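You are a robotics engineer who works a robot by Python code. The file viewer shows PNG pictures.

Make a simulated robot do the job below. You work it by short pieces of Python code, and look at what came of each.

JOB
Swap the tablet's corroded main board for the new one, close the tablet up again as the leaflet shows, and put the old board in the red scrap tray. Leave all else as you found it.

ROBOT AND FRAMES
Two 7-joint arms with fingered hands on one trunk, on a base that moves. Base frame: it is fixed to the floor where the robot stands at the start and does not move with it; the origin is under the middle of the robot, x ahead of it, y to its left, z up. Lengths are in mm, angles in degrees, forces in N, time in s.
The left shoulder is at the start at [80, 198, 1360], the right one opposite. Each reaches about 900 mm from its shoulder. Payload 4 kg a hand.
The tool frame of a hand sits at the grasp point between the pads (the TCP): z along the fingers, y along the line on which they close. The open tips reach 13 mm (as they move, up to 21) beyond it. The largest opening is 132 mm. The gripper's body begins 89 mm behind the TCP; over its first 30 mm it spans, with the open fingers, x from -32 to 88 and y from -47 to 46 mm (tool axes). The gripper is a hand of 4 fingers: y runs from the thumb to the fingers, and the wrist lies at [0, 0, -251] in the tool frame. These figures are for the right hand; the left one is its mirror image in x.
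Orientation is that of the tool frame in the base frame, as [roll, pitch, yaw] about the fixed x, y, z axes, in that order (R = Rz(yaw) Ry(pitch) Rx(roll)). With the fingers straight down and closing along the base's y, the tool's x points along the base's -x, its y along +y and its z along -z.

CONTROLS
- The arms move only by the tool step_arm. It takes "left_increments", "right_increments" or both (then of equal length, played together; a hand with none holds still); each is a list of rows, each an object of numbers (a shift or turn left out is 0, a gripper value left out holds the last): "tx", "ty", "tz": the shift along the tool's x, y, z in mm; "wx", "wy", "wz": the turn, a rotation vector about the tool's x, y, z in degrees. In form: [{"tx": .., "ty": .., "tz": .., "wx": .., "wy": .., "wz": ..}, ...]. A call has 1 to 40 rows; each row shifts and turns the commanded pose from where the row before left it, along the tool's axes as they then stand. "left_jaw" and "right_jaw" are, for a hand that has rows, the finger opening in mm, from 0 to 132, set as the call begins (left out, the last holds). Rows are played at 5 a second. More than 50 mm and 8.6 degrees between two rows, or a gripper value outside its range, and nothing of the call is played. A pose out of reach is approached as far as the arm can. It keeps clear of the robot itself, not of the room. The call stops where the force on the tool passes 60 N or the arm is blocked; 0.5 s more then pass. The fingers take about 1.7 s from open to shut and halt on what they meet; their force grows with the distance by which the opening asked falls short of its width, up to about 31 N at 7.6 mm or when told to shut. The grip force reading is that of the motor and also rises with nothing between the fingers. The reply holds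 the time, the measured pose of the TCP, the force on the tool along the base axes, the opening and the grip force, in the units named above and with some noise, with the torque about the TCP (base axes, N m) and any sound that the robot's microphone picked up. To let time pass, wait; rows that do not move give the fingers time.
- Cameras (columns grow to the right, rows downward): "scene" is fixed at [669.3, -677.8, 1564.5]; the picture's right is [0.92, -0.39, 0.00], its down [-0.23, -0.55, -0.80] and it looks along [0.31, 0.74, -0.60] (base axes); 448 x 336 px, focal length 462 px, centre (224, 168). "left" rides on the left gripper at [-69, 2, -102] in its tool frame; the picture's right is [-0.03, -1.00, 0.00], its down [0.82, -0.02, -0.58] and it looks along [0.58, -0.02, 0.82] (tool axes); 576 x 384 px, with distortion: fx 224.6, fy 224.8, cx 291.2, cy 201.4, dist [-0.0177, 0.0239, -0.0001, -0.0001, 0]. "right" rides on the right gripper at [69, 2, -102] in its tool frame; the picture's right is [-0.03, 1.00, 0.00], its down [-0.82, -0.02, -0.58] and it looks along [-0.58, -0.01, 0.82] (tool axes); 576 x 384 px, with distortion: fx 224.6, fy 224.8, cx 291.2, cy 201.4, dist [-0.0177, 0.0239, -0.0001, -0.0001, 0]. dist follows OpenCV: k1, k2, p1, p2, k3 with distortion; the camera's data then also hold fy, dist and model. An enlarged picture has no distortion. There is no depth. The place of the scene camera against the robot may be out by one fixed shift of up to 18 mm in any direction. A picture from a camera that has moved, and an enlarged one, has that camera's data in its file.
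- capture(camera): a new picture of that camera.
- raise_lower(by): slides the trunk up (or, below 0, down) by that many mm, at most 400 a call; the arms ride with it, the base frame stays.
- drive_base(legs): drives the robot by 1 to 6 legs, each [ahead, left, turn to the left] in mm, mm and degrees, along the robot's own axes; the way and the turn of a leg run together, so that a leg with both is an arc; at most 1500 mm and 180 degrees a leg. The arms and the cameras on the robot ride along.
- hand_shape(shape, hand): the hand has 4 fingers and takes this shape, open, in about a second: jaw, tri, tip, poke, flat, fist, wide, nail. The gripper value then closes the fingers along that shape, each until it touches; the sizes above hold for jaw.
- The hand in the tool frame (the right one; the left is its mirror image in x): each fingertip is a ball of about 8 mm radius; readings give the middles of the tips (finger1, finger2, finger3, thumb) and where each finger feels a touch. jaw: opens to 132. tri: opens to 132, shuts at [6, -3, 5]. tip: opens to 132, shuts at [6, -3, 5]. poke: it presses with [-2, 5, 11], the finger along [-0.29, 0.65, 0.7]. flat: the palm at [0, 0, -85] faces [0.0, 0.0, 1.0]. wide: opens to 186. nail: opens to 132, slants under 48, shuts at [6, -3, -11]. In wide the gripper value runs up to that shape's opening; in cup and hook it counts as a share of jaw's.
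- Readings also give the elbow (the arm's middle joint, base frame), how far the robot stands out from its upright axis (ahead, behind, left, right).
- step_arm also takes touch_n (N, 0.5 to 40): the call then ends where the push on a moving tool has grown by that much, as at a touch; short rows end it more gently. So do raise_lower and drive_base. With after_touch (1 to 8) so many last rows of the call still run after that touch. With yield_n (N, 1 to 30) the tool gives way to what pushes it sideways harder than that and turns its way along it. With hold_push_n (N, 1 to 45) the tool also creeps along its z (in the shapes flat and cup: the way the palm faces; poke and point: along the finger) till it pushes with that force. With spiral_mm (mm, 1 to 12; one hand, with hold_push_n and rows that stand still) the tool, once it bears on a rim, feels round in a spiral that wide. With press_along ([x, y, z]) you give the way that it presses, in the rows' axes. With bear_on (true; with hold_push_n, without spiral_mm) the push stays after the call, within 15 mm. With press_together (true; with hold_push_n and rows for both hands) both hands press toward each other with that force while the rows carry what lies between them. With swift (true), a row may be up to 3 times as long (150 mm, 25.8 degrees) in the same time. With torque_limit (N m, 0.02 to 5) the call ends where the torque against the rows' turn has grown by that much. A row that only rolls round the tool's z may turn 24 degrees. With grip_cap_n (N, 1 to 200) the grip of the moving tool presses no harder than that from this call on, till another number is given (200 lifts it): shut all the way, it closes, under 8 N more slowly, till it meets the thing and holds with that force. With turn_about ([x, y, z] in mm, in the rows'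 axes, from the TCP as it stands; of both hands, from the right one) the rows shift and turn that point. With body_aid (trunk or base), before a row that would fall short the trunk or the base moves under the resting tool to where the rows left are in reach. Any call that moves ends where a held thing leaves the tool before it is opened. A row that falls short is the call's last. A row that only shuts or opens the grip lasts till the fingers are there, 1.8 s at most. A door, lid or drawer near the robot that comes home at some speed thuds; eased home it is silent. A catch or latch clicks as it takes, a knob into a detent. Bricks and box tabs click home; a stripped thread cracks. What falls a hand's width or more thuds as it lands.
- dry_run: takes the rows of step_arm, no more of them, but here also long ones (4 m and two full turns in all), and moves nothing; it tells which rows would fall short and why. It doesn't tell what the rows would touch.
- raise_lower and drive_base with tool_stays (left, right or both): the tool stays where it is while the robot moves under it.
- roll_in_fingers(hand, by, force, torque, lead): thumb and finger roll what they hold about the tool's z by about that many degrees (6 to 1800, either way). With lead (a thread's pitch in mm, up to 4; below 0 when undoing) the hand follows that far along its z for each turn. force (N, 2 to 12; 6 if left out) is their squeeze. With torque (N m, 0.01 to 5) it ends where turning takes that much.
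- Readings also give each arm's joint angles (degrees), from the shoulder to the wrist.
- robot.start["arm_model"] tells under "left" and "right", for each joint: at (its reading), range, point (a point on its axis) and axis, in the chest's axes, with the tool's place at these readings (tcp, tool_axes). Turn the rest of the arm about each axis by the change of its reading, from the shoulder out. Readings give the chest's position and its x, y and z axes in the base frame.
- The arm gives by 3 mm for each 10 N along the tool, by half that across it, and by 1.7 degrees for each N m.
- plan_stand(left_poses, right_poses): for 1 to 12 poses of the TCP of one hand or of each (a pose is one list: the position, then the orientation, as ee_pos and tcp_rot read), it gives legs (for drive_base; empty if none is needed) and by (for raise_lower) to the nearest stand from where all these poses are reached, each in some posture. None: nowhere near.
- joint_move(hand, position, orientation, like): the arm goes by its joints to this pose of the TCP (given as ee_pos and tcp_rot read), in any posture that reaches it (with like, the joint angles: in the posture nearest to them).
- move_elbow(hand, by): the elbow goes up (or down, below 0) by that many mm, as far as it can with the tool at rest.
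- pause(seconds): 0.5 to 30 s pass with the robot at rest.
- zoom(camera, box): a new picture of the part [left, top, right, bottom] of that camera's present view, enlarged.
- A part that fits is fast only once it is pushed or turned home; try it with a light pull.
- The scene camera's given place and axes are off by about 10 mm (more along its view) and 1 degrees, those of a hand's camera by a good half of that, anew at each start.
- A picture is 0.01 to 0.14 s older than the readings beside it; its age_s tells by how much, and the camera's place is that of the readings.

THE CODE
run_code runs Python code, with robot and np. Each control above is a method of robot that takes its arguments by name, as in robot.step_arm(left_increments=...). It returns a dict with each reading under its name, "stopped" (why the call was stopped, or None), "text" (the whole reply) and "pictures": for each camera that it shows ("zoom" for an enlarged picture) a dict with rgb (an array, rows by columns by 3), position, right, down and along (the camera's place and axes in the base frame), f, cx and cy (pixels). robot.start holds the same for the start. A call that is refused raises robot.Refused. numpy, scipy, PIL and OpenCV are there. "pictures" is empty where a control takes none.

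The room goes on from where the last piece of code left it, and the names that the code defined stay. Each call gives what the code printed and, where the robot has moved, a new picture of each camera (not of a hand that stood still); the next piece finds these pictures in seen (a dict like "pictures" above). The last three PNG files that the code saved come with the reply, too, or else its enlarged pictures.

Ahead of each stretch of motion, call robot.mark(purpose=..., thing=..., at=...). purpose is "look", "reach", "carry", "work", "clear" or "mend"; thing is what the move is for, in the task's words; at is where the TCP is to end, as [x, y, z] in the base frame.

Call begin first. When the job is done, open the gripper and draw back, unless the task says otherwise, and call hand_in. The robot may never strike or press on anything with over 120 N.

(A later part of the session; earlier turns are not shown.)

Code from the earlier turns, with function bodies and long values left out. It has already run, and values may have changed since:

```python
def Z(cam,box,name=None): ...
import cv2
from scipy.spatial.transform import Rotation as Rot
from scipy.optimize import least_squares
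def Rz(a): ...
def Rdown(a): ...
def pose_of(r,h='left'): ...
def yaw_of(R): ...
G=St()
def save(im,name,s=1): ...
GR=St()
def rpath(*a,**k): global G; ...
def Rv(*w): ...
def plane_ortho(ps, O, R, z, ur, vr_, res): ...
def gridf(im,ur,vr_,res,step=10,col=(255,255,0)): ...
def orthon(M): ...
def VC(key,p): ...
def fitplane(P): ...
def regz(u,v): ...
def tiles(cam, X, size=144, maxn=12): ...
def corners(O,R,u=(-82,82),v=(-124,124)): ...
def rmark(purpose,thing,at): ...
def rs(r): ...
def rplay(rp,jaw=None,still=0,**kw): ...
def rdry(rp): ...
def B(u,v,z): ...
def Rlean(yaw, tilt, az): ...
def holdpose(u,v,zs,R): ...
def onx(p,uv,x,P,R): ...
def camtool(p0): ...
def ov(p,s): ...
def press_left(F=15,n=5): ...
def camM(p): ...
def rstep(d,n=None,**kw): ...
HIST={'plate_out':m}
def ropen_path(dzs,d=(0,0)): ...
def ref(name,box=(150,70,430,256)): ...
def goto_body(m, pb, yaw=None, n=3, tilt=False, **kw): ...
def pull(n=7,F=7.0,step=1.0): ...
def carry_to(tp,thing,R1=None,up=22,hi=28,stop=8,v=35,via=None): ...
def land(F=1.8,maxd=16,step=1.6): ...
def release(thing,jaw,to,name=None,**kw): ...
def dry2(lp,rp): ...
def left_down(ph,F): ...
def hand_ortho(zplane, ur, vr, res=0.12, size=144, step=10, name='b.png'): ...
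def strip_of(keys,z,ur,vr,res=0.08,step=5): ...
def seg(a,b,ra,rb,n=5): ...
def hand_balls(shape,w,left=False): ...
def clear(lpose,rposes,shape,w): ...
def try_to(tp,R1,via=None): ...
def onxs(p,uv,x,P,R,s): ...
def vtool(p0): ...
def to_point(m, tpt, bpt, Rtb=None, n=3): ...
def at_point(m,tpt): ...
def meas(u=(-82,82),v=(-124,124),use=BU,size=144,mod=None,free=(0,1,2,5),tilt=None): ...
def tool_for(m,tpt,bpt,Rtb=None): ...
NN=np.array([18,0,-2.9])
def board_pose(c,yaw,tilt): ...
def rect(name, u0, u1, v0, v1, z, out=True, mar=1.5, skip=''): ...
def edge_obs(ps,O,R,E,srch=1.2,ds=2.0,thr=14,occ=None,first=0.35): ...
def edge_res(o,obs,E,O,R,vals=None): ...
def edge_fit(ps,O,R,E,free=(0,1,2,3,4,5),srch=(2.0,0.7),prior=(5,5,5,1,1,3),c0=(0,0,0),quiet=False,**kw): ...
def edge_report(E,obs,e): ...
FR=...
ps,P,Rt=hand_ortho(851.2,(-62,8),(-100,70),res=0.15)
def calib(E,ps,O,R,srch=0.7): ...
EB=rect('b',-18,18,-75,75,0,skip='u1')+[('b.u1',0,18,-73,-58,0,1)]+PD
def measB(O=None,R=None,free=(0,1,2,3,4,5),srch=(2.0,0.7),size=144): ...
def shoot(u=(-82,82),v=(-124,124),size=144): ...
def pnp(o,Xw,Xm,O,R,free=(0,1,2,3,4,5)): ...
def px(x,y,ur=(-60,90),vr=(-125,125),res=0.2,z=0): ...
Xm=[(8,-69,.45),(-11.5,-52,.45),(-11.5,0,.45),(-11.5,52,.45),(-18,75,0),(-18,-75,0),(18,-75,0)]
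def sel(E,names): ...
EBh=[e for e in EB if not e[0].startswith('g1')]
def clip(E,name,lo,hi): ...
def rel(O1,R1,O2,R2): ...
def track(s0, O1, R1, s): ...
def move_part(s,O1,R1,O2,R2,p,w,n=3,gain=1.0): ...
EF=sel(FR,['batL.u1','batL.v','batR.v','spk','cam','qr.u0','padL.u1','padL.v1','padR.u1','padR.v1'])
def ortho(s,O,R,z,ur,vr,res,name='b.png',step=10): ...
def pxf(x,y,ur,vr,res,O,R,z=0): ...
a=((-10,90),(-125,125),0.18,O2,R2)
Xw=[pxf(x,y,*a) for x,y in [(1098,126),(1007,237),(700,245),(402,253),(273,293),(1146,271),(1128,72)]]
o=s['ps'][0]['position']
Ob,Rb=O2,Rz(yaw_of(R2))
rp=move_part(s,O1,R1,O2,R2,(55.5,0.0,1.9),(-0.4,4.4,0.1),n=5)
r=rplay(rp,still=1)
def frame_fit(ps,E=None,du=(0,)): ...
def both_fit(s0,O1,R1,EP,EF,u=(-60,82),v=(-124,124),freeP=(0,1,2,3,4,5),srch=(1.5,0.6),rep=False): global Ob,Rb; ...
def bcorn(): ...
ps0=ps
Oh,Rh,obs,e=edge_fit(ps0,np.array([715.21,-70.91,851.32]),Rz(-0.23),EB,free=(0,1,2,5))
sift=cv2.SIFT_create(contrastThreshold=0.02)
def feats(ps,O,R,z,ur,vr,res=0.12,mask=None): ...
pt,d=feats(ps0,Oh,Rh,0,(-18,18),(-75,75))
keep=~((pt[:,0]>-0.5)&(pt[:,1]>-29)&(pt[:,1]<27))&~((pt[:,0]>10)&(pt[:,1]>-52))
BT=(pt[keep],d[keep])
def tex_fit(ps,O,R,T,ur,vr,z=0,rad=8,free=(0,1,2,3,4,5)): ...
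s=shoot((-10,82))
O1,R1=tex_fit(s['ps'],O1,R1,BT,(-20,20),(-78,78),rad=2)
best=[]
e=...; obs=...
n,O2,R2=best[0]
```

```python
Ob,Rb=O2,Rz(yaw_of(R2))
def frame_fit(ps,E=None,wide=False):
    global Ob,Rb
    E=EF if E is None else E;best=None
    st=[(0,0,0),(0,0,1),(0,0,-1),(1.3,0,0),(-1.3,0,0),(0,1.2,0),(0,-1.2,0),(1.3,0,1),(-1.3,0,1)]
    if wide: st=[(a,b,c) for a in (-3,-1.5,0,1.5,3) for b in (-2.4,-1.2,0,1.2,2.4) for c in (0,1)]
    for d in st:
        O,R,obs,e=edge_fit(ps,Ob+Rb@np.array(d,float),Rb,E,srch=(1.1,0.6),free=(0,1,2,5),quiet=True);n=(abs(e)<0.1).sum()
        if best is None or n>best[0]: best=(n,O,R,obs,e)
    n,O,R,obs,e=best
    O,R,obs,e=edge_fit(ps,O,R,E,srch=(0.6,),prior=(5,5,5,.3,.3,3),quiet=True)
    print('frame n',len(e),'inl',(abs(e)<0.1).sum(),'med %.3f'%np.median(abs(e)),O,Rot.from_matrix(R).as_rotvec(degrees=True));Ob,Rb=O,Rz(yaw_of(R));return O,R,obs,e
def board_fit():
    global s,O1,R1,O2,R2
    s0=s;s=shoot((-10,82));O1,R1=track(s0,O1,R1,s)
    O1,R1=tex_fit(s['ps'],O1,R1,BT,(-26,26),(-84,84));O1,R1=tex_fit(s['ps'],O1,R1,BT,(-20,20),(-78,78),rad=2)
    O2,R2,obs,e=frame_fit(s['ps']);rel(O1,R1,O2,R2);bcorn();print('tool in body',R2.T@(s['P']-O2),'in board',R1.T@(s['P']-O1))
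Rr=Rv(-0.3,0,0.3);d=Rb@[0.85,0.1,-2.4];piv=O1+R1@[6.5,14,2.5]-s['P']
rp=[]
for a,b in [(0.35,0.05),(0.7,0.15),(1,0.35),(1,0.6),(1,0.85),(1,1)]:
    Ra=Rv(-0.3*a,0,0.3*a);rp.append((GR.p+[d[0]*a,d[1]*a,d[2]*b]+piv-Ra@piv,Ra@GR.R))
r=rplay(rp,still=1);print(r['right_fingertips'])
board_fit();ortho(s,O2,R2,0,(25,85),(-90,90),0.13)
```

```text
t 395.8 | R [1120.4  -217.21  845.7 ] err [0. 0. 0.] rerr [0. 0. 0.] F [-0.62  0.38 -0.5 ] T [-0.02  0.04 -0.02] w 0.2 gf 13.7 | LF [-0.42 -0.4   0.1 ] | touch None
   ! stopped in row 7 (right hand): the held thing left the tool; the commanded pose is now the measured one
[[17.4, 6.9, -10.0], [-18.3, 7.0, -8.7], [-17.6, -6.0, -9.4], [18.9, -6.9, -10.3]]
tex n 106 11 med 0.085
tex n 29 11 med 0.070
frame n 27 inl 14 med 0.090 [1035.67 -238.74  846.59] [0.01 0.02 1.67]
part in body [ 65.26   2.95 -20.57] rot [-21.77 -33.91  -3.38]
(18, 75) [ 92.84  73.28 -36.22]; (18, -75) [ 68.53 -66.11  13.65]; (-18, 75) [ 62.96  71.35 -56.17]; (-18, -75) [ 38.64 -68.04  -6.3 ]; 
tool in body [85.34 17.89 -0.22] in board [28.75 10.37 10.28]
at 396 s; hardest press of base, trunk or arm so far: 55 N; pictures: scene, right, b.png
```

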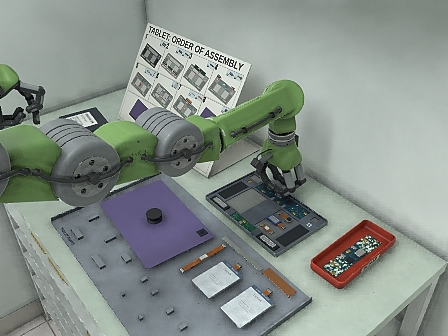

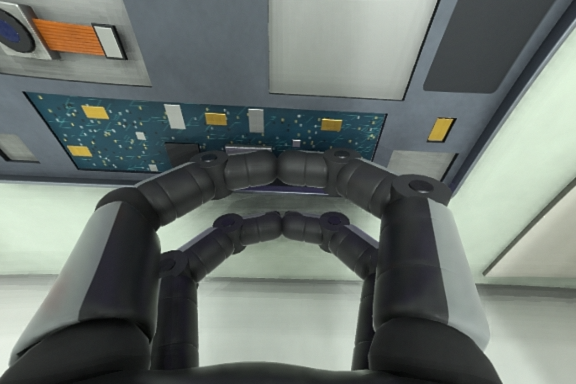

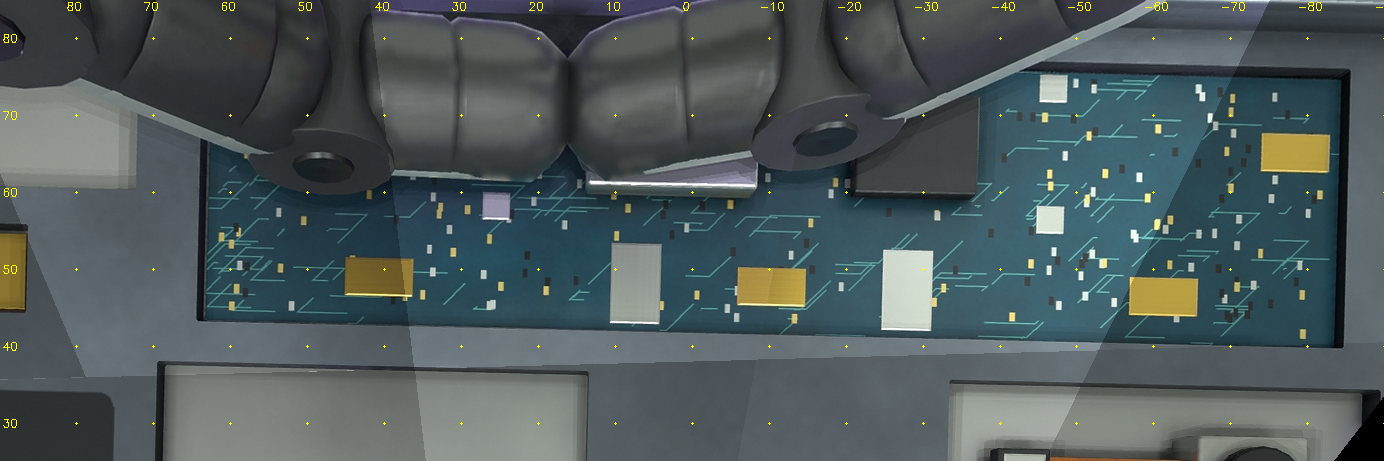

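```python
a=((25,85),(-90,90),0.13,O2,R2)
Xw=[pxf(x,y,*a) for x,y in [(197,320),(1343,347),(1350,70),(158,362),(588,373),(950,380)]]
Xf=[(37.7,75.3,0),(37.7,-75.3,0),(74.3,-75.3,0),(32.3,80.3,0),(32.3,23.7,0),(32.3,-23.7,0)]
Ob,Rb=pnp(s['ps'][0]['position'],Xw,Xf,O2,R2,free=(0,1,2,5))
s=shoot((-10,82))
EF2=EF+sel(FR,['brd.u0','brd.v'])
O2,R2,obs,e=frame_fit(s['ps'],EF2);edge_report(EF2,obs,e)
O1,R1=tex_fit(s['ps'],O2+R2@[56,0,-1.1],R2,BT,(-20,20),(-78,78),rad=3)
rel(O1,R1,O2,R2);bcorn();print('tool in body',R2.T@(s['P']-O2),'in board',R1.T@(s['P']-O1))
ortho(s,O2,R2,0,(0,85),(-122,122),0.18)
print(G.last['text'])
```

```text
pnp 0.18129034639072827
frame n 240 inl 233 med 0.019 [1040.04 -248.17  845.62] [ 0.06 -0.06  0.31]
batL.u1:+0.04(27) batL.v0:-0.06(14) batL.v1:+0.02(15) batR.v1:+0.05(11) spk.u0:-0.05(15) spk.v0:-0.07(5) spk.v1:+0.00(8) cam.u0:+0.02(3) cam.u1:+0.06(6) cam.v0:-0.01(2) cam.v1:+0.07(6) padL.u1:-0.00(13) padL.v1:+0.00(13) brd.u0:-0.01(74) brd.v0:-0.01(17) brd.v1:+0.01(11)
tex n 394 341 med 0.009
part in body [55.8  -0.31 -1.31] rot [-0.07  0.01 -0.1 ]
(18, 75) [73.93 74.66 -2.3 ]; (18, -75) [ 73.67 -75.34  -2.13]; (-18, 75) [37.93 74.72 -2.3 ]; (-18, -75) [ 37.67 -75.28  -2.12]; 
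tool in body [80.58 29.36  0.6 ] in board [24.73 29.72  1.95]
time_s: 395.8
left_ee_pos: [624.8, 356.7, 1019.1]
left_tcp_rot: [-151.4, -5.8, -84.0]
left_ft_force: [-0.3, -0.5, 0.1]
left_ft_torque: [0.04, 0.02, 0.01]
left_grip_width: 0.0
left_grip_force: 0.1
left_shape: poke
left_fingertips: [[-17.9, 10.9, -32.4], [17.7, 10.8, -32.6], [17.7, -11.3, -32.6], [-0.4, -0.6, 6.0]]
left_joint angles: [3.9, -26.8, 78.7, 88.5, 131.4, 162.7, -93.9]
left_elbow: [339.3, 210.4, 1027.3]
right_ee_pos: [1137.7, 90.1, 845.7]
right_tcp_rot: [-179.9, 4.0, -159.9]
right_ft_force: [-0.7, 0.2, -0.5]
right_ft_torque: [-0.03, 0.03, -0.02]
right_grip_width: 0.2
right_grip_force: 13.7
right_shape: nail
right_fingertips: [[17.4, 6.9, -10.0], [-18.3, 7.0, -8.7], [-17.6, -6.0, -9.4], [18.9, -6.9, -10.3]]
right_joint angles: [18.7, 62.2, 1.8, 26.5, 147.0, 104.4, 58.7]
right_elbow: [832.3, -30.4, 1131.3]
right joints allow a turn about the tool's z of: [110.0, -240.0]
trunk travel left (down, up): [-661.0, 179.0]
robot x, y, heading: [350.0, -47.7, 40.7]
stands out: [732.0, 275.0, 275.0, 469.0]
chest position: [356.0, -46.4, 1251.7]
chest axes: [[0.7625, 0.647, -0.0027], [-0.647, 0.7625, 0.0006], [0.0025, 0.0013, 1.0]]
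hardest press of base, trunk or arm so far: 55 N
stops so far: 3
stopped in row 7 (right hand): the held thing left the tool; the commanded pose is now the measured one
at 396 s; hardest press of base, trunk or arm so far: 55 N; pictures: b.png
```

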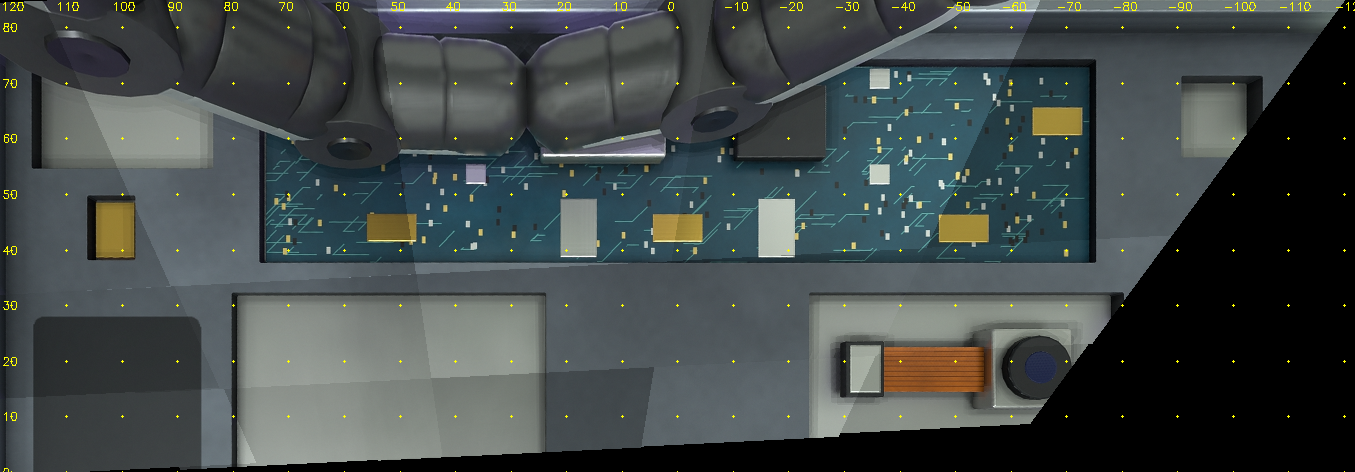

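```python
rmark('work','new main board',B(80.5,14,0))
p0=GR.p.copy();d=Rb@[-0.5,-15,0]
rp=[(p0+[0,0,2.5],GR.R),(p0+d*0.4+[0,0,4],GR.R),(p0+d*0.85+[0,0,4],GR.R),(p0+d+[0,0,2.5],GR.R)]
r=rplay(rp)
r=rplay([(GR.p+[0,0,-1.0*i],GR.R) for i in range(1,13)],touch_n=13)
print(r['text'].split('\n')[-3:],r['right_fingertips'])
s=shoot((-10,82));O2,R2,obs,e=frame_fit(s['ps'],EF2)
O1,R1=tex_fit(s['ps'],O2+R2@[56,0,-1.1],R2,BT,(-20,20),(-78,78),rad=3)
rel(O1,R1,O2,R2);bcorn();print('tool in body',R2.T@(s['P']-O2))
save(s['full'],'a.png',2)
```

```text
t 397.0 | R [1118.8  -231.61  847.5 ] err [-1.19  0.61 -0.7 ] rerr [0. 0. 0.] F [-0.21 -0.77 -0.4 ] T [0.02 0.   0.  ] w 0.2 gf 19.9 | LF [ 0.41 -0.01  0.8 ] | touch None
t 399.6 | R [1118.45 -233.59  843.9 ] err [-1.53 -1.37  7.7 ] rerr [ 0.01 -0.1  -0.  ] F [ 0.27  0.96 10.6 ] T [ 0.05  0.26 -0.01] w 0.2 gf 21.0 | LF [ 0.29 -0.08  0.4 ] | touch None
['chest axes: [[0.7625, 0.647, -0.001], [-0.647, 0.7625, -0.0005], [0.0004, 0.001, 1.0]]', 'hardest press of base, trunk or arm so far: 55 N', 'stops so far: 3'] [[18.5, 4.8, -12.1], [-18.1, 5.2, -10.3], [-18.3, -5.6, -11.3], [18.5, -5.4, -12.3]]
frame n 261 inl 254 med 0.019 [1038.24 -249.03  845.31] [-0.1  -0.01  0.35]
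tex n 400 338 med 0.009
part in body [55.78 -0.33 -1.34] rot [-0.03  0.02 -0.04]
(18, 75) [73.83 74.66 -2.29]; (18, -75) [ 73.72 -75.34  -2.2 ]; (-18, 75) [37.83 74.68 -2.28]; (-18, -75) [ 37.72 -75.32  -2.19]; 
tool in body [79.75 14.55 -1.66]
at 400 s; hardest press of base, trunk or arm so far: 55 N; pictures: scene, right, a.png
```

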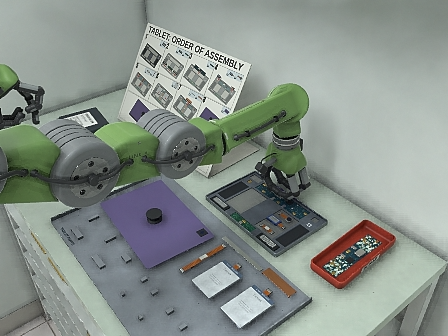

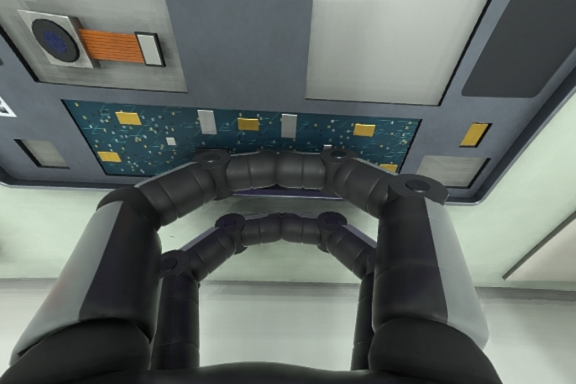

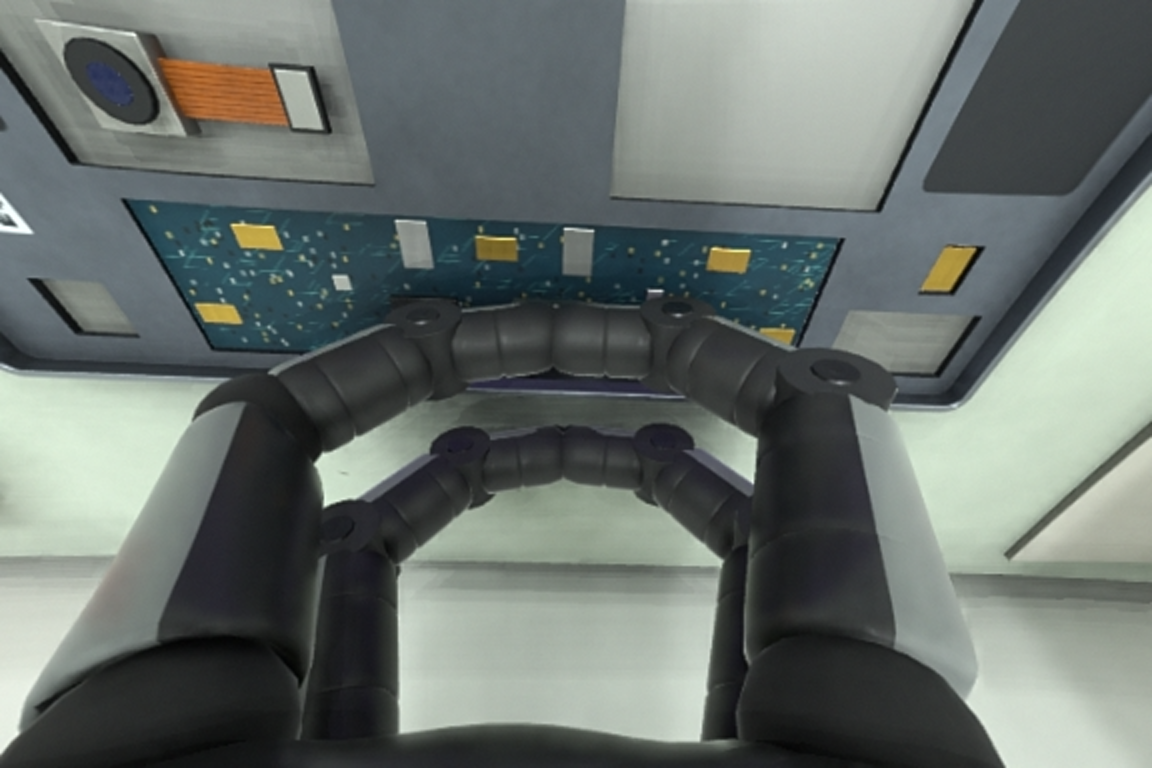

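```python
import os,glob
fs=[f for f in glob.glob('*.png') if not f[0].isdigit()];print(os.getcwd(),fs)
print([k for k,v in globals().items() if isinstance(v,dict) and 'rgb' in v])
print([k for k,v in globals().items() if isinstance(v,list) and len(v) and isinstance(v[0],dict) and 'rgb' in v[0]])
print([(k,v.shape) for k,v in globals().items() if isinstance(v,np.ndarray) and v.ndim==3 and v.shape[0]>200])
import re
for i,r_ in enumerate(G.log):
    t=r_['text']
    for l in t.split('\n'):
        if 'sound' in l or 'heard' in l or 'click' in l: print(r_['time_s'],l)
```

```text
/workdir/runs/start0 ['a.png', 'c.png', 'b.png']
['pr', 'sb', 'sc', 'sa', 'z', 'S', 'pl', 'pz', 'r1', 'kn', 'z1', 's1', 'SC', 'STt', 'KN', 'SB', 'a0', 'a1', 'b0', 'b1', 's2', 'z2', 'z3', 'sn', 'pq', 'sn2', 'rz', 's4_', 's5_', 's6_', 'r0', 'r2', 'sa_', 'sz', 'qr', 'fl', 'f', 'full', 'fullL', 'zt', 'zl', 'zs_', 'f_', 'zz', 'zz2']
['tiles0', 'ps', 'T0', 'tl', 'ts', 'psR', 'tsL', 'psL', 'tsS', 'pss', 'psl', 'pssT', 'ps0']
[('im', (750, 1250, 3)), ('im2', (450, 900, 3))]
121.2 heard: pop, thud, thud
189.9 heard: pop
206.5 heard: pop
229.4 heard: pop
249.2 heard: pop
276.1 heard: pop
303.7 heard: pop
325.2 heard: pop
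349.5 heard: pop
at 400 s; hardest press of base, trunk or arm so far: 55 N; pictures: none, as the robot has not moved
```

```python
names=['pr','sb','sc','sa','S','pl','pz','r1','kn','z1','s1','SC','STt','KN','SB','a0','a1','b0','b1','s2','z2','z3','sn','pq','sn2','rz','s4_','s5_','s6_','r0','r2','sa_','sz','fl','zt','zl','zs_','f_','zz','zz2']
ims=[]
for k in names:
    v=globals()[k]
    if isinstance(v,dict) and 'rgb' in v:
        t=cv2.resize(v['rgb'],(180,125));cv2.putText(t,k,(3,14),0,0.5,(255,0,0),2);ims.append(t)
for k in ['tiles0','tl']:
    for i,v in enumerate(globals()[k][:12]):
        t=cv2.resize(v['rgb'],(180,125));cv2.putText(t,k+str(i),(3,14),0,0.5,(255,0,0),2);ims.append(t)
while len(ims)%8: ims.append(np.zeros_like(ims[0]))
save(np.vstack([np.hstack(ims[i:i+8]) for i in range(0,len(ims),8)]),'a.png')
print(sorted(glob.glob('*.png'))[:20],len(glob.glob('*.png')))
```

```text
['a.png', 'b.png', 'c.png'] 3
at 400 s; hardest press of base, trunk or arm so far: 55 N; pictures: a.png
```

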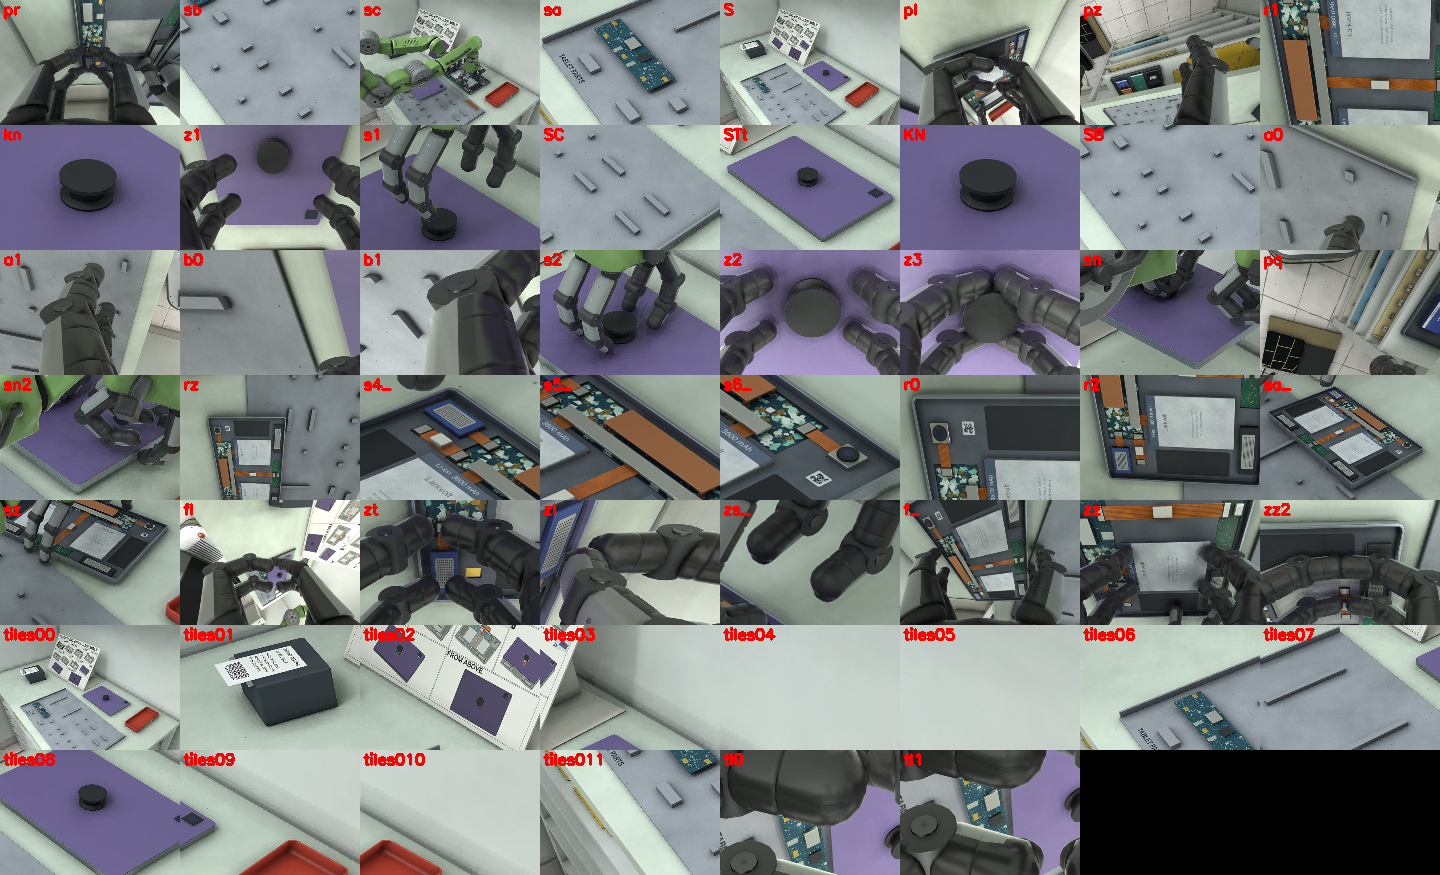

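```python
z=Z('scene',[140,25,260,115]);save(z,'a.png',2)
z=Z('scene',[175,50,255,110]);save(z,'b.png',2)
save(robot.capture(camera='left')['pictures']['left'],'c.png',1.5)
```

```text
at 400 s; hardest press of base, trunk or arm so far: 55 N; pictures: a.png, b.png, c.png
```

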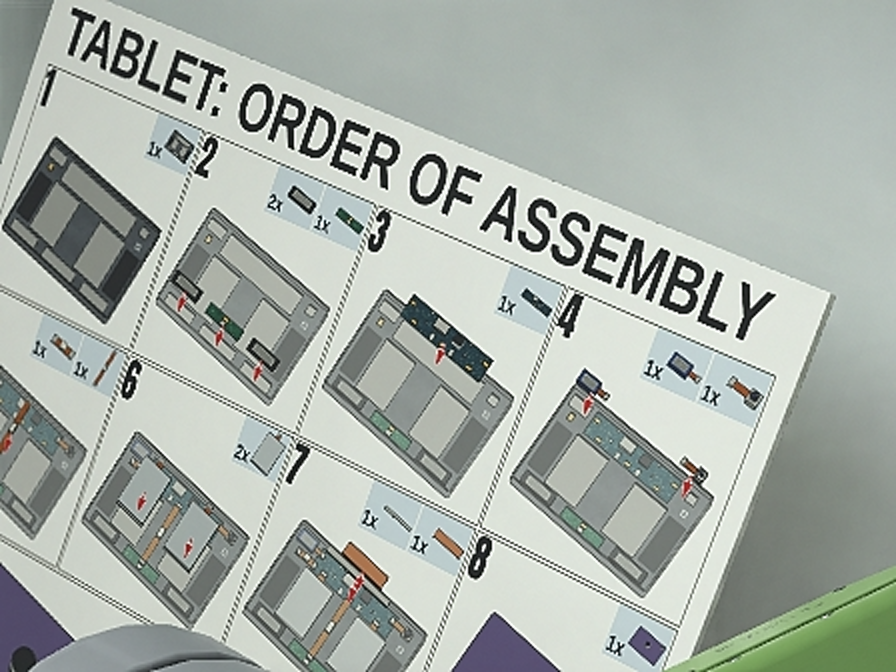

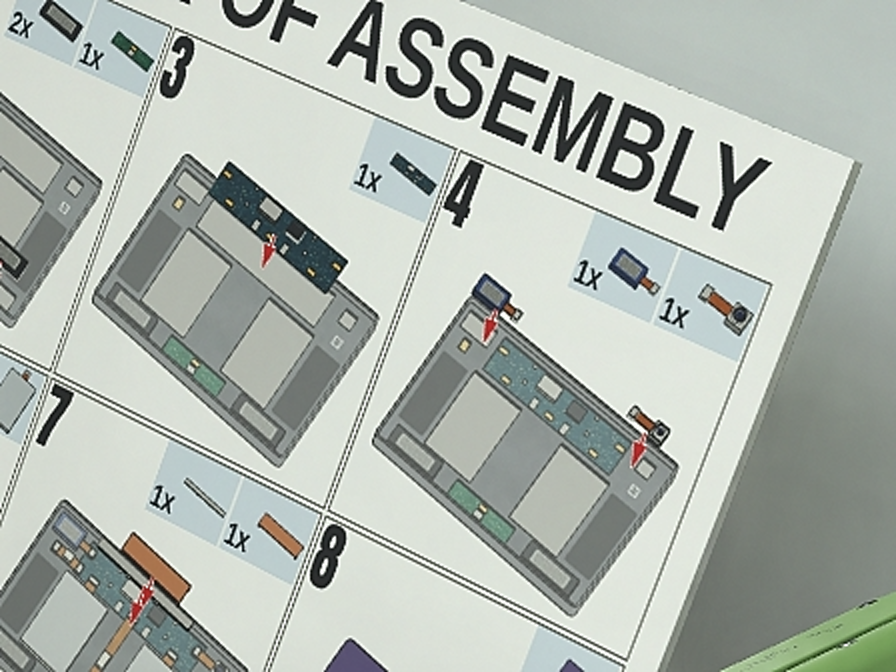

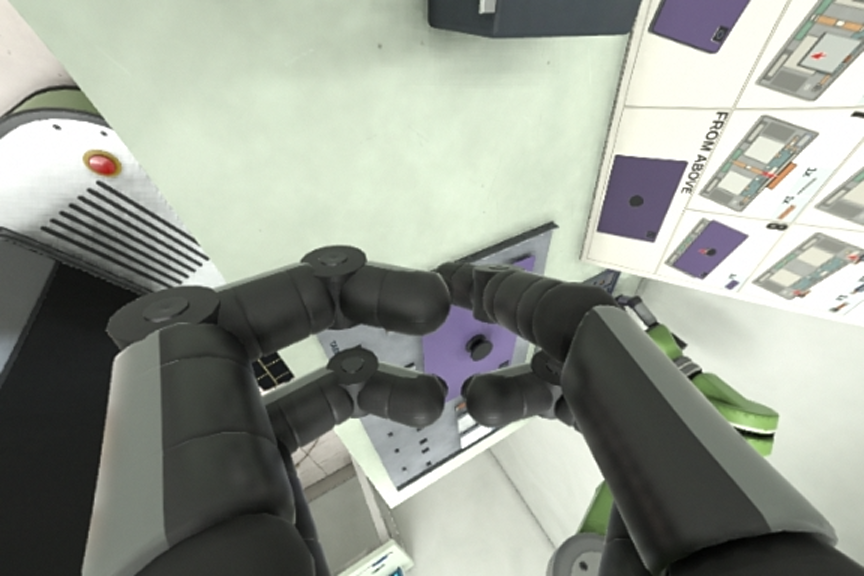

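```python
for k in ['cam_hover','cam_grip','cam_out']:
    m=HIST[k];print(k,m['pb'],yaw_of(m['Rb']),m['Rb'][:2,2]*57.3)
for k in ['cam_seated','cam_out_img','cam_park']:
    r=HIST[k]['r'];print(k,r['right_fingertips'],r['right_grip_force'],r['right_touch'] if 'right_touch' in r else None,r['right_ft_force'])
save(np.vstack([np.hstack([HIST['cam_seated']['z']['rgb'],HIST['cam_out_img']['z']['rgb']]),np.hstack([HIST['cam_park']['z']['rgb'],cv2.resize(HIST['cam_hover']['full']['rgb'],(576,384))])]),'a.png')
m=HIST['cam_hover'];im,M=plane_ortho(m['ps'],m['O'],m['R'],1.5,(45,85),(-125,-55),0.07);save(gridf(im,(45,85),(-125,-55),0.07,step=5),'b.png')
im,M=plane_ortho(s['ps'],O2,R2,1.5,(0,35),(-85,-20),0.07);save(gridf(im,(0,35),(-85,-20),0.07,step=5),'c.png')
```

```text
cam_hover [ 83.29 -96.75  13.87] 180.56964888528728 [ 4.6  -1.59]
cam_grip [ 82.09 -97.31  -0.04] 180.26613866126834 [ 3.78 -1.23]
cam_out [ 85.39 -97.59   6.35] 180.13547739252962 [ 3.84 -1.29]
cam_seated [[18.0, 11.6, -10.1], [-18.1, 5.6, -12.3], [-17.7, -6.1, -12.3], [19.6, -12.2, -11.8]] 15.1 [[20.2, 6.8, -2.1], None, None, [21.9, -6.4, -2.7]] [-0.1, 0.3, 1.9]
cam_out_img [[18.6, 10.9, -9.5], [-18.1, 5.6, -12.3], [-17.7, -6.1, -12.3], [19.2, -11.8, -9.6]] 15.0 [[21.3, 5.9, -2.0], None, None, [20.2, -7.8, -3.2]] [-0.5, 0.3, 0.6]
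cam_park [[18.6, 10.9, -9.5], [-18.1, 5.6, -12.3], [-17.7, -6.1, -12.3], [19.2, -11.8, -9.6]] 14.9 [[20.1, 6.0, -2.2], None, None, [19.8, -8.0, -3.2]] [0.2, -0.1, 0.5]
at 400 s; hardest press of base, trunk or arm so far: 55 N; pictures: a.png, b.png, c.png
```

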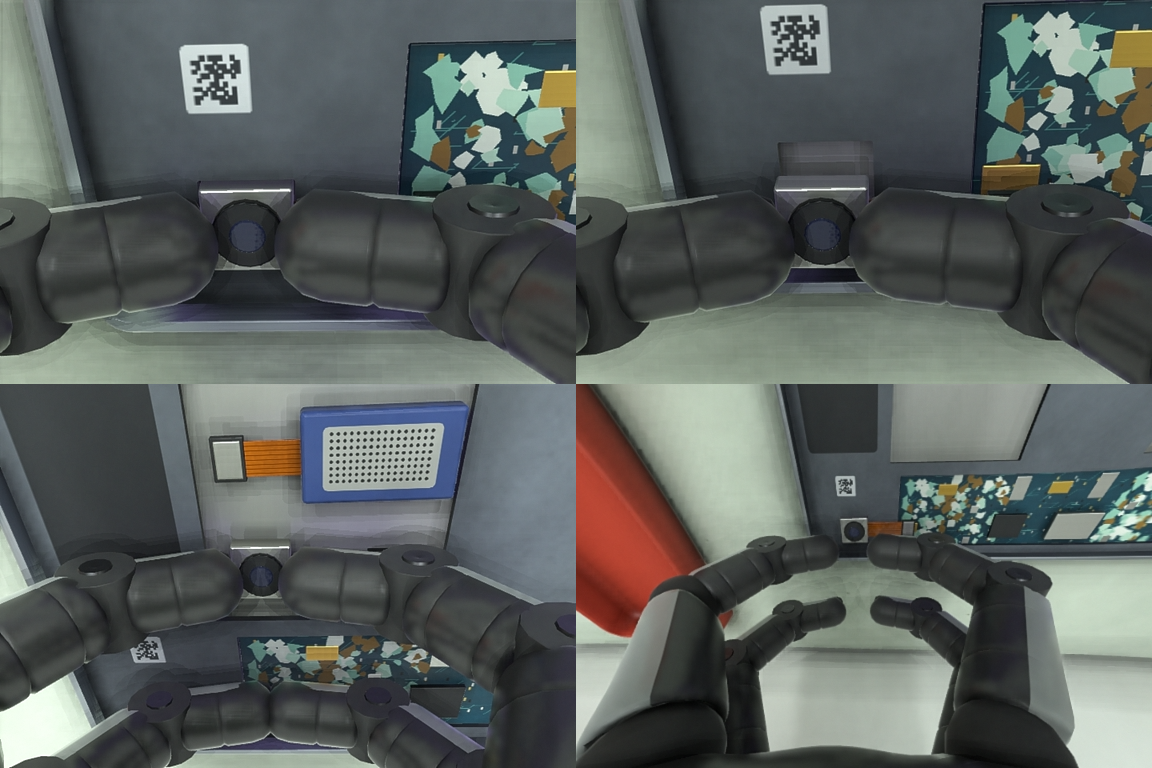

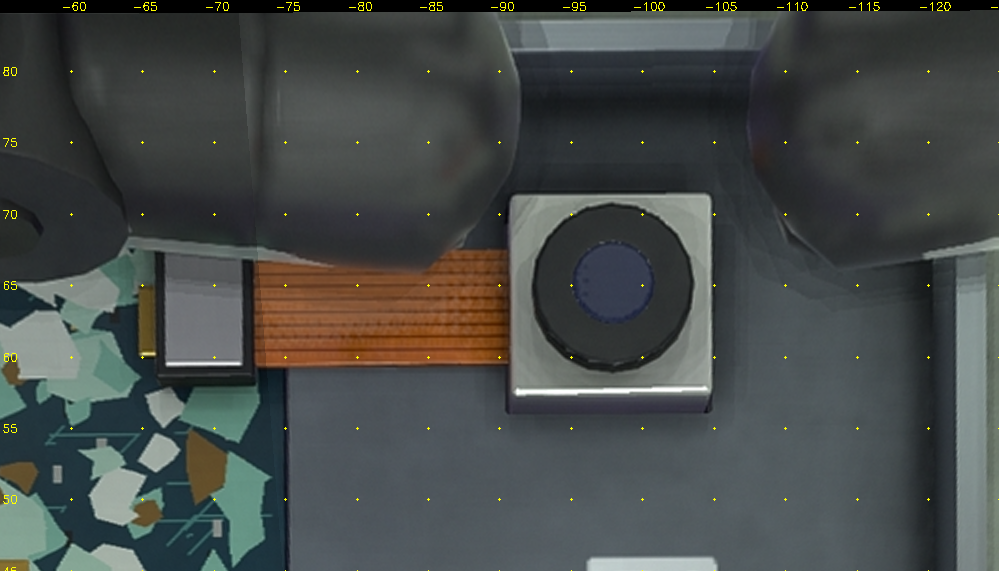

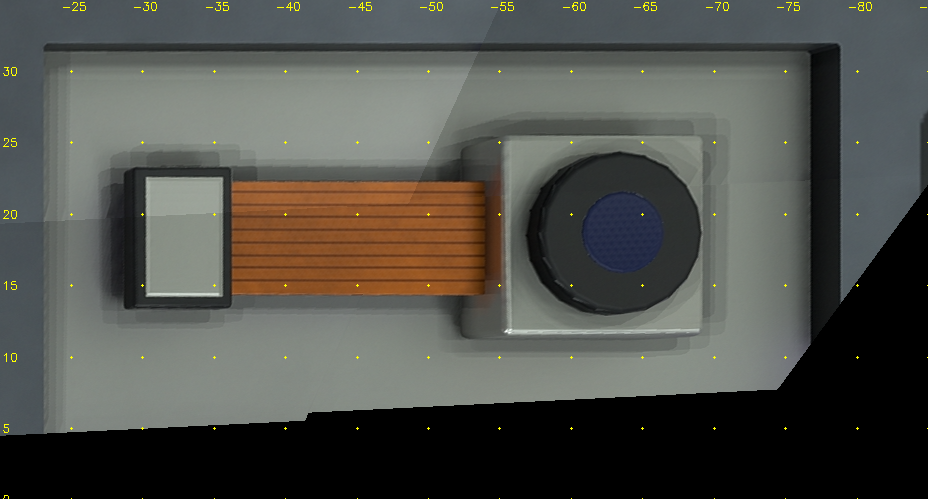

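```python
for k in ['spk_seated','spk_out_img','spk_park','batR_seated','batR_park','batL_park','plate_park','lflex_seated','lflex_park','sflex_seated','sflex_park','strip_seated','strip_park']:
    r=HIST[k]['r'];print(k,r['right_grip_width'],r['right_fingertips'],r['right_grip_force'],r.get('right_touch'),r['right_ft_force'])
for k in ['spk_hover','spk_grip','spk_out']:
    m=HIST[k];print(k,m['pb'],yaw_of(m['Rb']),m['Rb'][:2,2]*57.3)
save(np.vstack([np.hstack([HIST['spk_seated']['z']['rgb'],HIST['spk_out_img']['z']['rgb']]),np.hstack([HIST['spk_park']['z']['rgb'],cv2.resize(HIST['spk_hover']['full']['rgb'],(576,384))])]),'a.png')
for r in G.log:
    if 296<r['time_s']<330 : print(r['time_s'],r['right_shape'],r['right_grip_width'],r['right_fingertips'],r['right_grip_force'],r.get('right_touch'),r['right_ft_force'][2])
```

```text
spk_seated 0.2 [[17.6, 9.1, 5.3], [-17.9, 5.4, 4.6], [-18.0, -5.5, 3.7], [19.3, -8.6, 5.5]] 15.1 [[21.3, 8.4, 13.6], None, None, [16.9, -10.2, 13.1]] [1.4, 0.6, 2.3]
spk_out_img 0.2 [[17.3, 8.4, 4.8], [-17.9, 5.4, 4.6], [-18.0, -5.5, 3.7], [19.3, -8.6, 5.5]] 14.8 [[19.0, 7.3, 15.0], None, None, [18.8, -10.3, 14.4]] [0.6, 0.6, 0.6]
spk_park 0.7 [[17.3, 8.4, 4.8], [-17.9, 5.4, 4.6], [-18.0, -5.5, 3.7], [19.5, -9.4, 4.8]] 15.2 [[20.5, 7.6, 14.2], None, None, [21.5, -11.1, 14.6]] [0.3, -1.0, 0.8]
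batR_seated 61.9 [[18.3, 42.4, 4.4], [-18.4, 42.4, 5.2], [-17.9, -39.9, 5.6], [17.6, -37.0, 5.6]] 22.0 [[18.0, 42.9, 15.2], [-16.2, 43.1, 13.9], [-19.5, -40.8, 14.3], [15.8, -40.2, 13.2]] [0.0, -1.0, 6.4]
batR_park 62.1 [[18.0, 42.2, 6.1], [-17.8, 42.4, 5.9], [-17.9, -39.9, 5.6], [18.5, -37.5, 4.2]] 21.7 [[17.4, 43.2, 13.9], [-16.7, 43.4, 13.7], [-21.7, -41.4, 13.1], [15.1, -41.5, 13.5]] [0.9, -0.3, 0.2]
batL_park 62.0 [[18.5, 41.9, 5.0], [-18.3, 41.9, 5.5], [-17.9, -40.4, 5.1], [17.4, -37.4, 4.7]] 22.3 [[18.6, 43.0, 14.3], [-19.0, 42.9, 13.8], [-19.4, -41.5, 14.0], [16.0, -41.2, 14.4]] [0.2, 0.6, 0.3]
plate_park 45.7 [[18.5, 37.6, 4.8], [-17.9, 12.5, 0.4], [-18.1, -11.4, 0.3], [18.0, -34.1, 4.7]] 15.0 [[17.8, 38.1, 14.8], None, None, [20.1, -38.1, 12.9]] [0.2, -0.5, -0.5]
lflex_seated 3.6 [[18.4, 13.1, -10.1], [-17.3, 6.3, -13.4], [-18.3, -4.4, -11.6], [18.0, -12.1, -10.1]] 15.0 [[16.4, 7.9, -3.2], None, None, [14.3, -7.8, -2.2]] [-0.3, -0.2, 1.5]
lflex_park 3.2 [[18.4, 13.1, -10.1], [-17.3, 6.3, -13.4], [-18.3, -4.4, -11.6], [18.5, -13.1, -10.2]] 15.3 [[21.1, 8.1, -2.5], None, None, [16.6, -8.5, -2.9]] [-1.1, -0.3, 0.1]
sflex_seated 0.0 [[18.0, 4.2, -11.9], [-18.2, 8.9, -9.8], [-17.9, -9.1, -9.6], [18.2, -6.3, -12.0]] 15.2 [None, [-21.7, 3.6, -3.7], [-22.3, -2.8, -3.5], None] [0.4, -0.8, -0.3]
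sflex_park 0.0 [[18.0, 4.2, -11.9], [-17.9, 9.1, -11.0], [-17.9, -9.1, -9.6], [18.2, -6.3, -12.0]] 14.5 [None, [-22.3, 4.0, -3.5], [-22.0, -3.1, -3.3], None] [1.3, 0.2, 0.4]
strip_seated 2.8 [[17.2, 9.9, -9.7], [-18.2, 9.6, -11.1], [-17.9, -9.9, -10.2], [19.3, -9.9, -9.7]] 13.7 [[19.2, 5.0, -2.7], [-17.5, 5.5, -2.3], [-19.2, -5.6, -3.2], [22.4, -5.3, -2.9]] [0.0, -1.8, 1.5]
strip_park 2.6 [[17.2, 9.9, -9.7], [-18.1, 10.2, -10.6], [-17.9, -9.9, -10.2], [17.7, -9.9, -9.6]] 13.6 [[16.4, 4.8, -2.9], [-19.6, 5.0, -2.8], [-17.0, -4.8, -2.8], [17.4, -5.3, -3.1]] [-0.8, -0.1, 0.6]
spk_hover [64.69 80.4  25.27] 270.0531900911617 [-0.29 -0.62]
spk_grip [ 62.59 114.61  17.  ] 270.29589032218416 [0.75 5.34]
spk_out [ 61.58 113.8   25.93] 270.2810798273094 [0.6  5.36]
297.8 nail 8.5 [[18.2, 11.3, -10.7], [-17.5, 11.5, -10.8], [-17.8, -12.8, -11.3], [18.3, -12.2, -10.8]] 0.0 None 0.3
298.9 nail 8.5 [[18.2, 11.3, -10.7], [-17.5, 11.5, -10.8], [-17.8, -12.8, -11.3], [18.3, -12.2, -10.8]] 0.1 None 0.7
299.8 nail 8.6 [[18.2, 11.3, -10.7], [-17.5, 11.5, -10.8], [-17.8, -12.8, -11.3], [18.3, -12.2, -10.8]] 0.1 [None, None, [-23.2, -11.2, -3.7], None] 1.4
300.5 nail 8.3 [[18.2, 11.3, -10.7], [-17.5, 11.5, -10.8], [-17.9, -12.2, -10.1], [18.3, -12.2, -10.8]] 0.1 None 0.5
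301.7 nail 0.0 [[18.0, 4.2, -11.9], [-18.2, 8.9, -9.8], [-17.9, -9.1, -9.6], [18.2, -6.3, -12.0]] 15.2 [None, [-21.7, 3.6, -3.7], [-22.3, -2.8, -3.5], None] -0.3
303.7 nail 0.0 [[18.0, 4.2, -11.9], [-18.2, 8.9, -9.8], [-17.9, -9.1, -9.6], [18.2, -6.3, -12.0]] 15.0 [None, [-21.9, 4.7, -3.0], [-21.8, -3.0, -3.2], None] 0.6
306.1 nail 0.0 [[18.0, 4.2, -11.9], [-18.2, 8.9, -9.8], [-17.9, -9.1, -9.6], [18.2, -6.3, -12.0]] 15.3 [None, [-21.7, 4.0, -2.9], [-22.6, -3.4, -2.9], None] -0.2
308.4 nail 0.0 [[18.0, 4.2, -11.9], [-17.9, 9.1, -11.0], [-17.9, -9.1, -9.6], [18.2, -6.3, -12.0]] 14.5 [None, [-22.3, 4.0, -3.5], [-22.0, -3.1, -3.3], None] 0.4
310.9 nail 9.7 [[18.2, 12.5, -11.4], [-18.0, 13.3, -10.8], [-18.1, -13.2, -11.7], [17.9, -13.3, -9.2]] 0.1 None 0.5
315.0 jaw 7.4 [[17.8, 9.9, 5.0], [-18.2, 10.3, 4.7], [-18.1, -10.8, 5.5], [19.2, -12.0, 5.1]] 0.1 None 0.1
317.1 jaw 7.5 [[18.1, 11.7, 5.5], [-18.4, 11.5, 4.4], [-18.2, -11.6, 4.8], [19.2, -12.0, 5.1]] 0.0 None 0.3
318.7 jaw 7.5 [[18.1, 11.7, 5.5], [-18.4, 11.5, 4.4], [-18.2, -11.6, 4.8], [19.2, -12.0, 5.1]] 0.0 None 0.1
320.1 jaw 6.3 [[18.1, 11.7, 5.5], [-18.4, 11.5, 4.4], [-18.2, -11.6, 4.8], [19.2, -12.0, 5.1]] 0.0 [None, None, None, [19.4, -10.8, 13.8]] 5.0
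320.8 jaw 6.3 [[18.1, 11.7, 5.5], [-18.4, 11.5, 4.4], [-18.2, -11.6, 4.8], [19.2, -12.0, 5.1]] 0.0 [None, None, None, [19.4, -11.5, 12.7]] 2.0
322.6 jaw 0.2 [[17.6, 9.1, 5.3], [-17.9, 5.4, 4.6], [-18.0, -5.5, 3.7], [19.3, -8.6, 5.5]] 15.1 [[21.3, 8.4, 13.6], None, None, [16.9, -10.2, 13.1]] 2.3
325.2 jaw 0.2 [[17.3, 8.4, 4.8], [-17.9, 5.4, 4.6], [-18.0, -5.5, 3.7], [19.3, -8.6, 5.5]] 14.8 [[19.0, 7.3, 15.0], None, None, [18.8, -10.3, 14.4]] 0.6
327.6 jaw 0.2 [[17.3, 8.4, 4.8], [-17.9, 5.4, 4.6], [-18.0, -5.5, 3.7], [19.3, -8.6, 5.5]] 15.1 [[22.1, 7.6, 14.2], None, None, [21.8, -10.7, 13.9]] 0.4
329.6 jaw 0.7 [[17.3, 8.4, 4.8], [-17.9, 5.4, 4.6], [-18.0, -5.5, 3.7], [19.5, -9.4, 4.8]] 15.2 [[20.5, 7.6, 14.2], None, None, [21.5, -11.1, 14.6]] 0.8
at 400 s; hardest press of base, trunk or arm so far: 55 N; pictures: a.png
```

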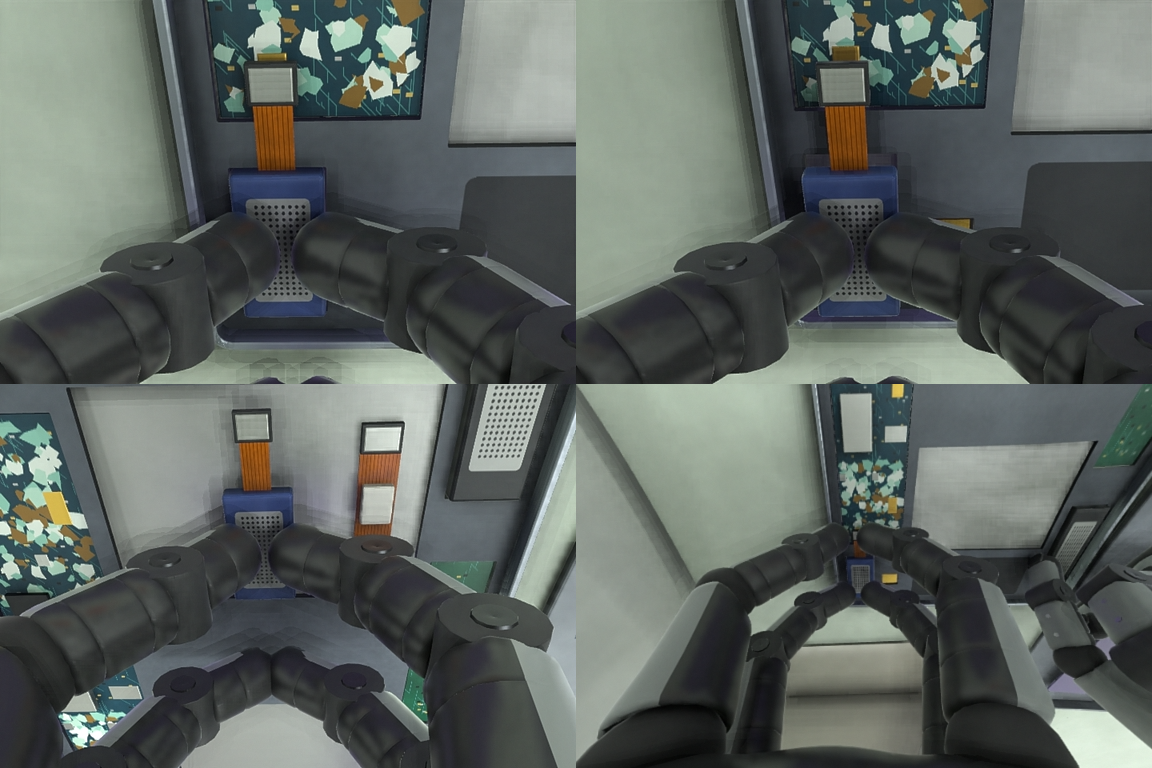

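```python
r=rplay([(GR.p+[0,0,-2*i],GR.R) for i in (1,2,3)],still=1)
Pm,Rm=pose_of(r,'right')
Rc=Rb@Rv(-1.8,-4,0)@Rdown(180)
camp=np.array([18.4,-61.7,2.0])
tp=B(*camp)-Rc@NN+[0,0,8]+[-1,0,0]
rp=[(np.r_[GR.p[:2],Pm[2]+1],GR.R),(np.r_[GR.p[:2],Pm[2]+8],GR.R)]
r=rplay(rp)
rp=rpath([np.r_[GR.p[:2]+[-3,-6],858],np.r_[tp[:2]+[3,6],860],tp],R1=Rc,v=22,rnd=8,rot=(0,0.9));print(np.array([p for p,_ in rp]))
rmark('reach','camera module',tp-[0,0,8])
r=rplay(rp,jaw=13,still=1);print(r['right_fingertips'])
s=shoot((-30,82),(-124,40));EFa=sel(FR,['batR.v','batL.v0','brd.u0','brd.v0','cam','padR.u1','padR.v1','padR.v0','qr.u0','batR.u1'])
O2,R2,obs,e=frame_fit(s['ps'],EFa);edge_report(EFa,obs,e);print(R2.T@(s['P']-O2))
ortho(s,O2,R2,2.0,(-25,45),(-110,-10),0.09,step=5)
```

```text
t 400.5 | R [1119.27 -232.15  844.  ] err [-0.72  0.06 13.8 ] rerr [0.1  0.01 0.01] F [-1.89 -1.97 18.9 ] T [0.06 0.42 0.03] w 0.2 gf 20.5 | LF [ 0.43 -0.33 -0.3 ] | touch [[20.5, 1.7, -9.1], None, None, None]
t 401.5 | R [1117.94 -232.82  852.5 ] err [-2.04 -0.61  0.5 ] rerr [-0.1  -0.01 -0.01] F [0.69 0.23 0.1 ] T [ 0.04 -0.    0.  ] w 0.2 gf 19.4 | LF [-0.22 -0.04 -0.7 ] | touch None
[[1117.28 -237.52  856.8 ]
 [1107.46 -254.09  858.48]
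 [1097.05 -271.45  859.  ]
 [1086.63 -288.81  859.52]
 [1076.82 -305.38  858.63]
 [1074.17 -310.57  853.68]]
t 403.3 | R [1071.68 -311.32  853.5 ] err [-2.49 -0.74 -0.18] rerr [-0.19 -0.2   0.28] F [-0.06  0.54  0.6 ] T [-0.02 -0.04  0.02] w 11.5 gf 0.0 | LF [ 0.33 -0.3  -0.2 ] | touch None
[[18.4, 14.2, -10.9], [-18.2, 14.5, -10.9], [-18.2, -14.0, -11.5], [18.7, -15.1, -11.5]]
frame n 202 inl 181 med 0.037 [1037.74 -248.81  846.42] [-0.11  0.14  0.33]
batL.v0:-0.03(29) batR.u1:+0.02(11) batR.v0:+0.00(24) batR.v1:+0.01(25) brd.u0:-0.01(40) brd.v0:+0.04(13) cam.u0:-0.03(6) cam.v0:+0.04(2) cam.v1:+0.13(2) padR.v0:-0.08(26) padR.v1:+0.04(24)
[ 32.87 -63.6    8.23]
at 403 s; hardest press of base, trunk or arm so far: 55 N; pictures: scene, right, b.png
```

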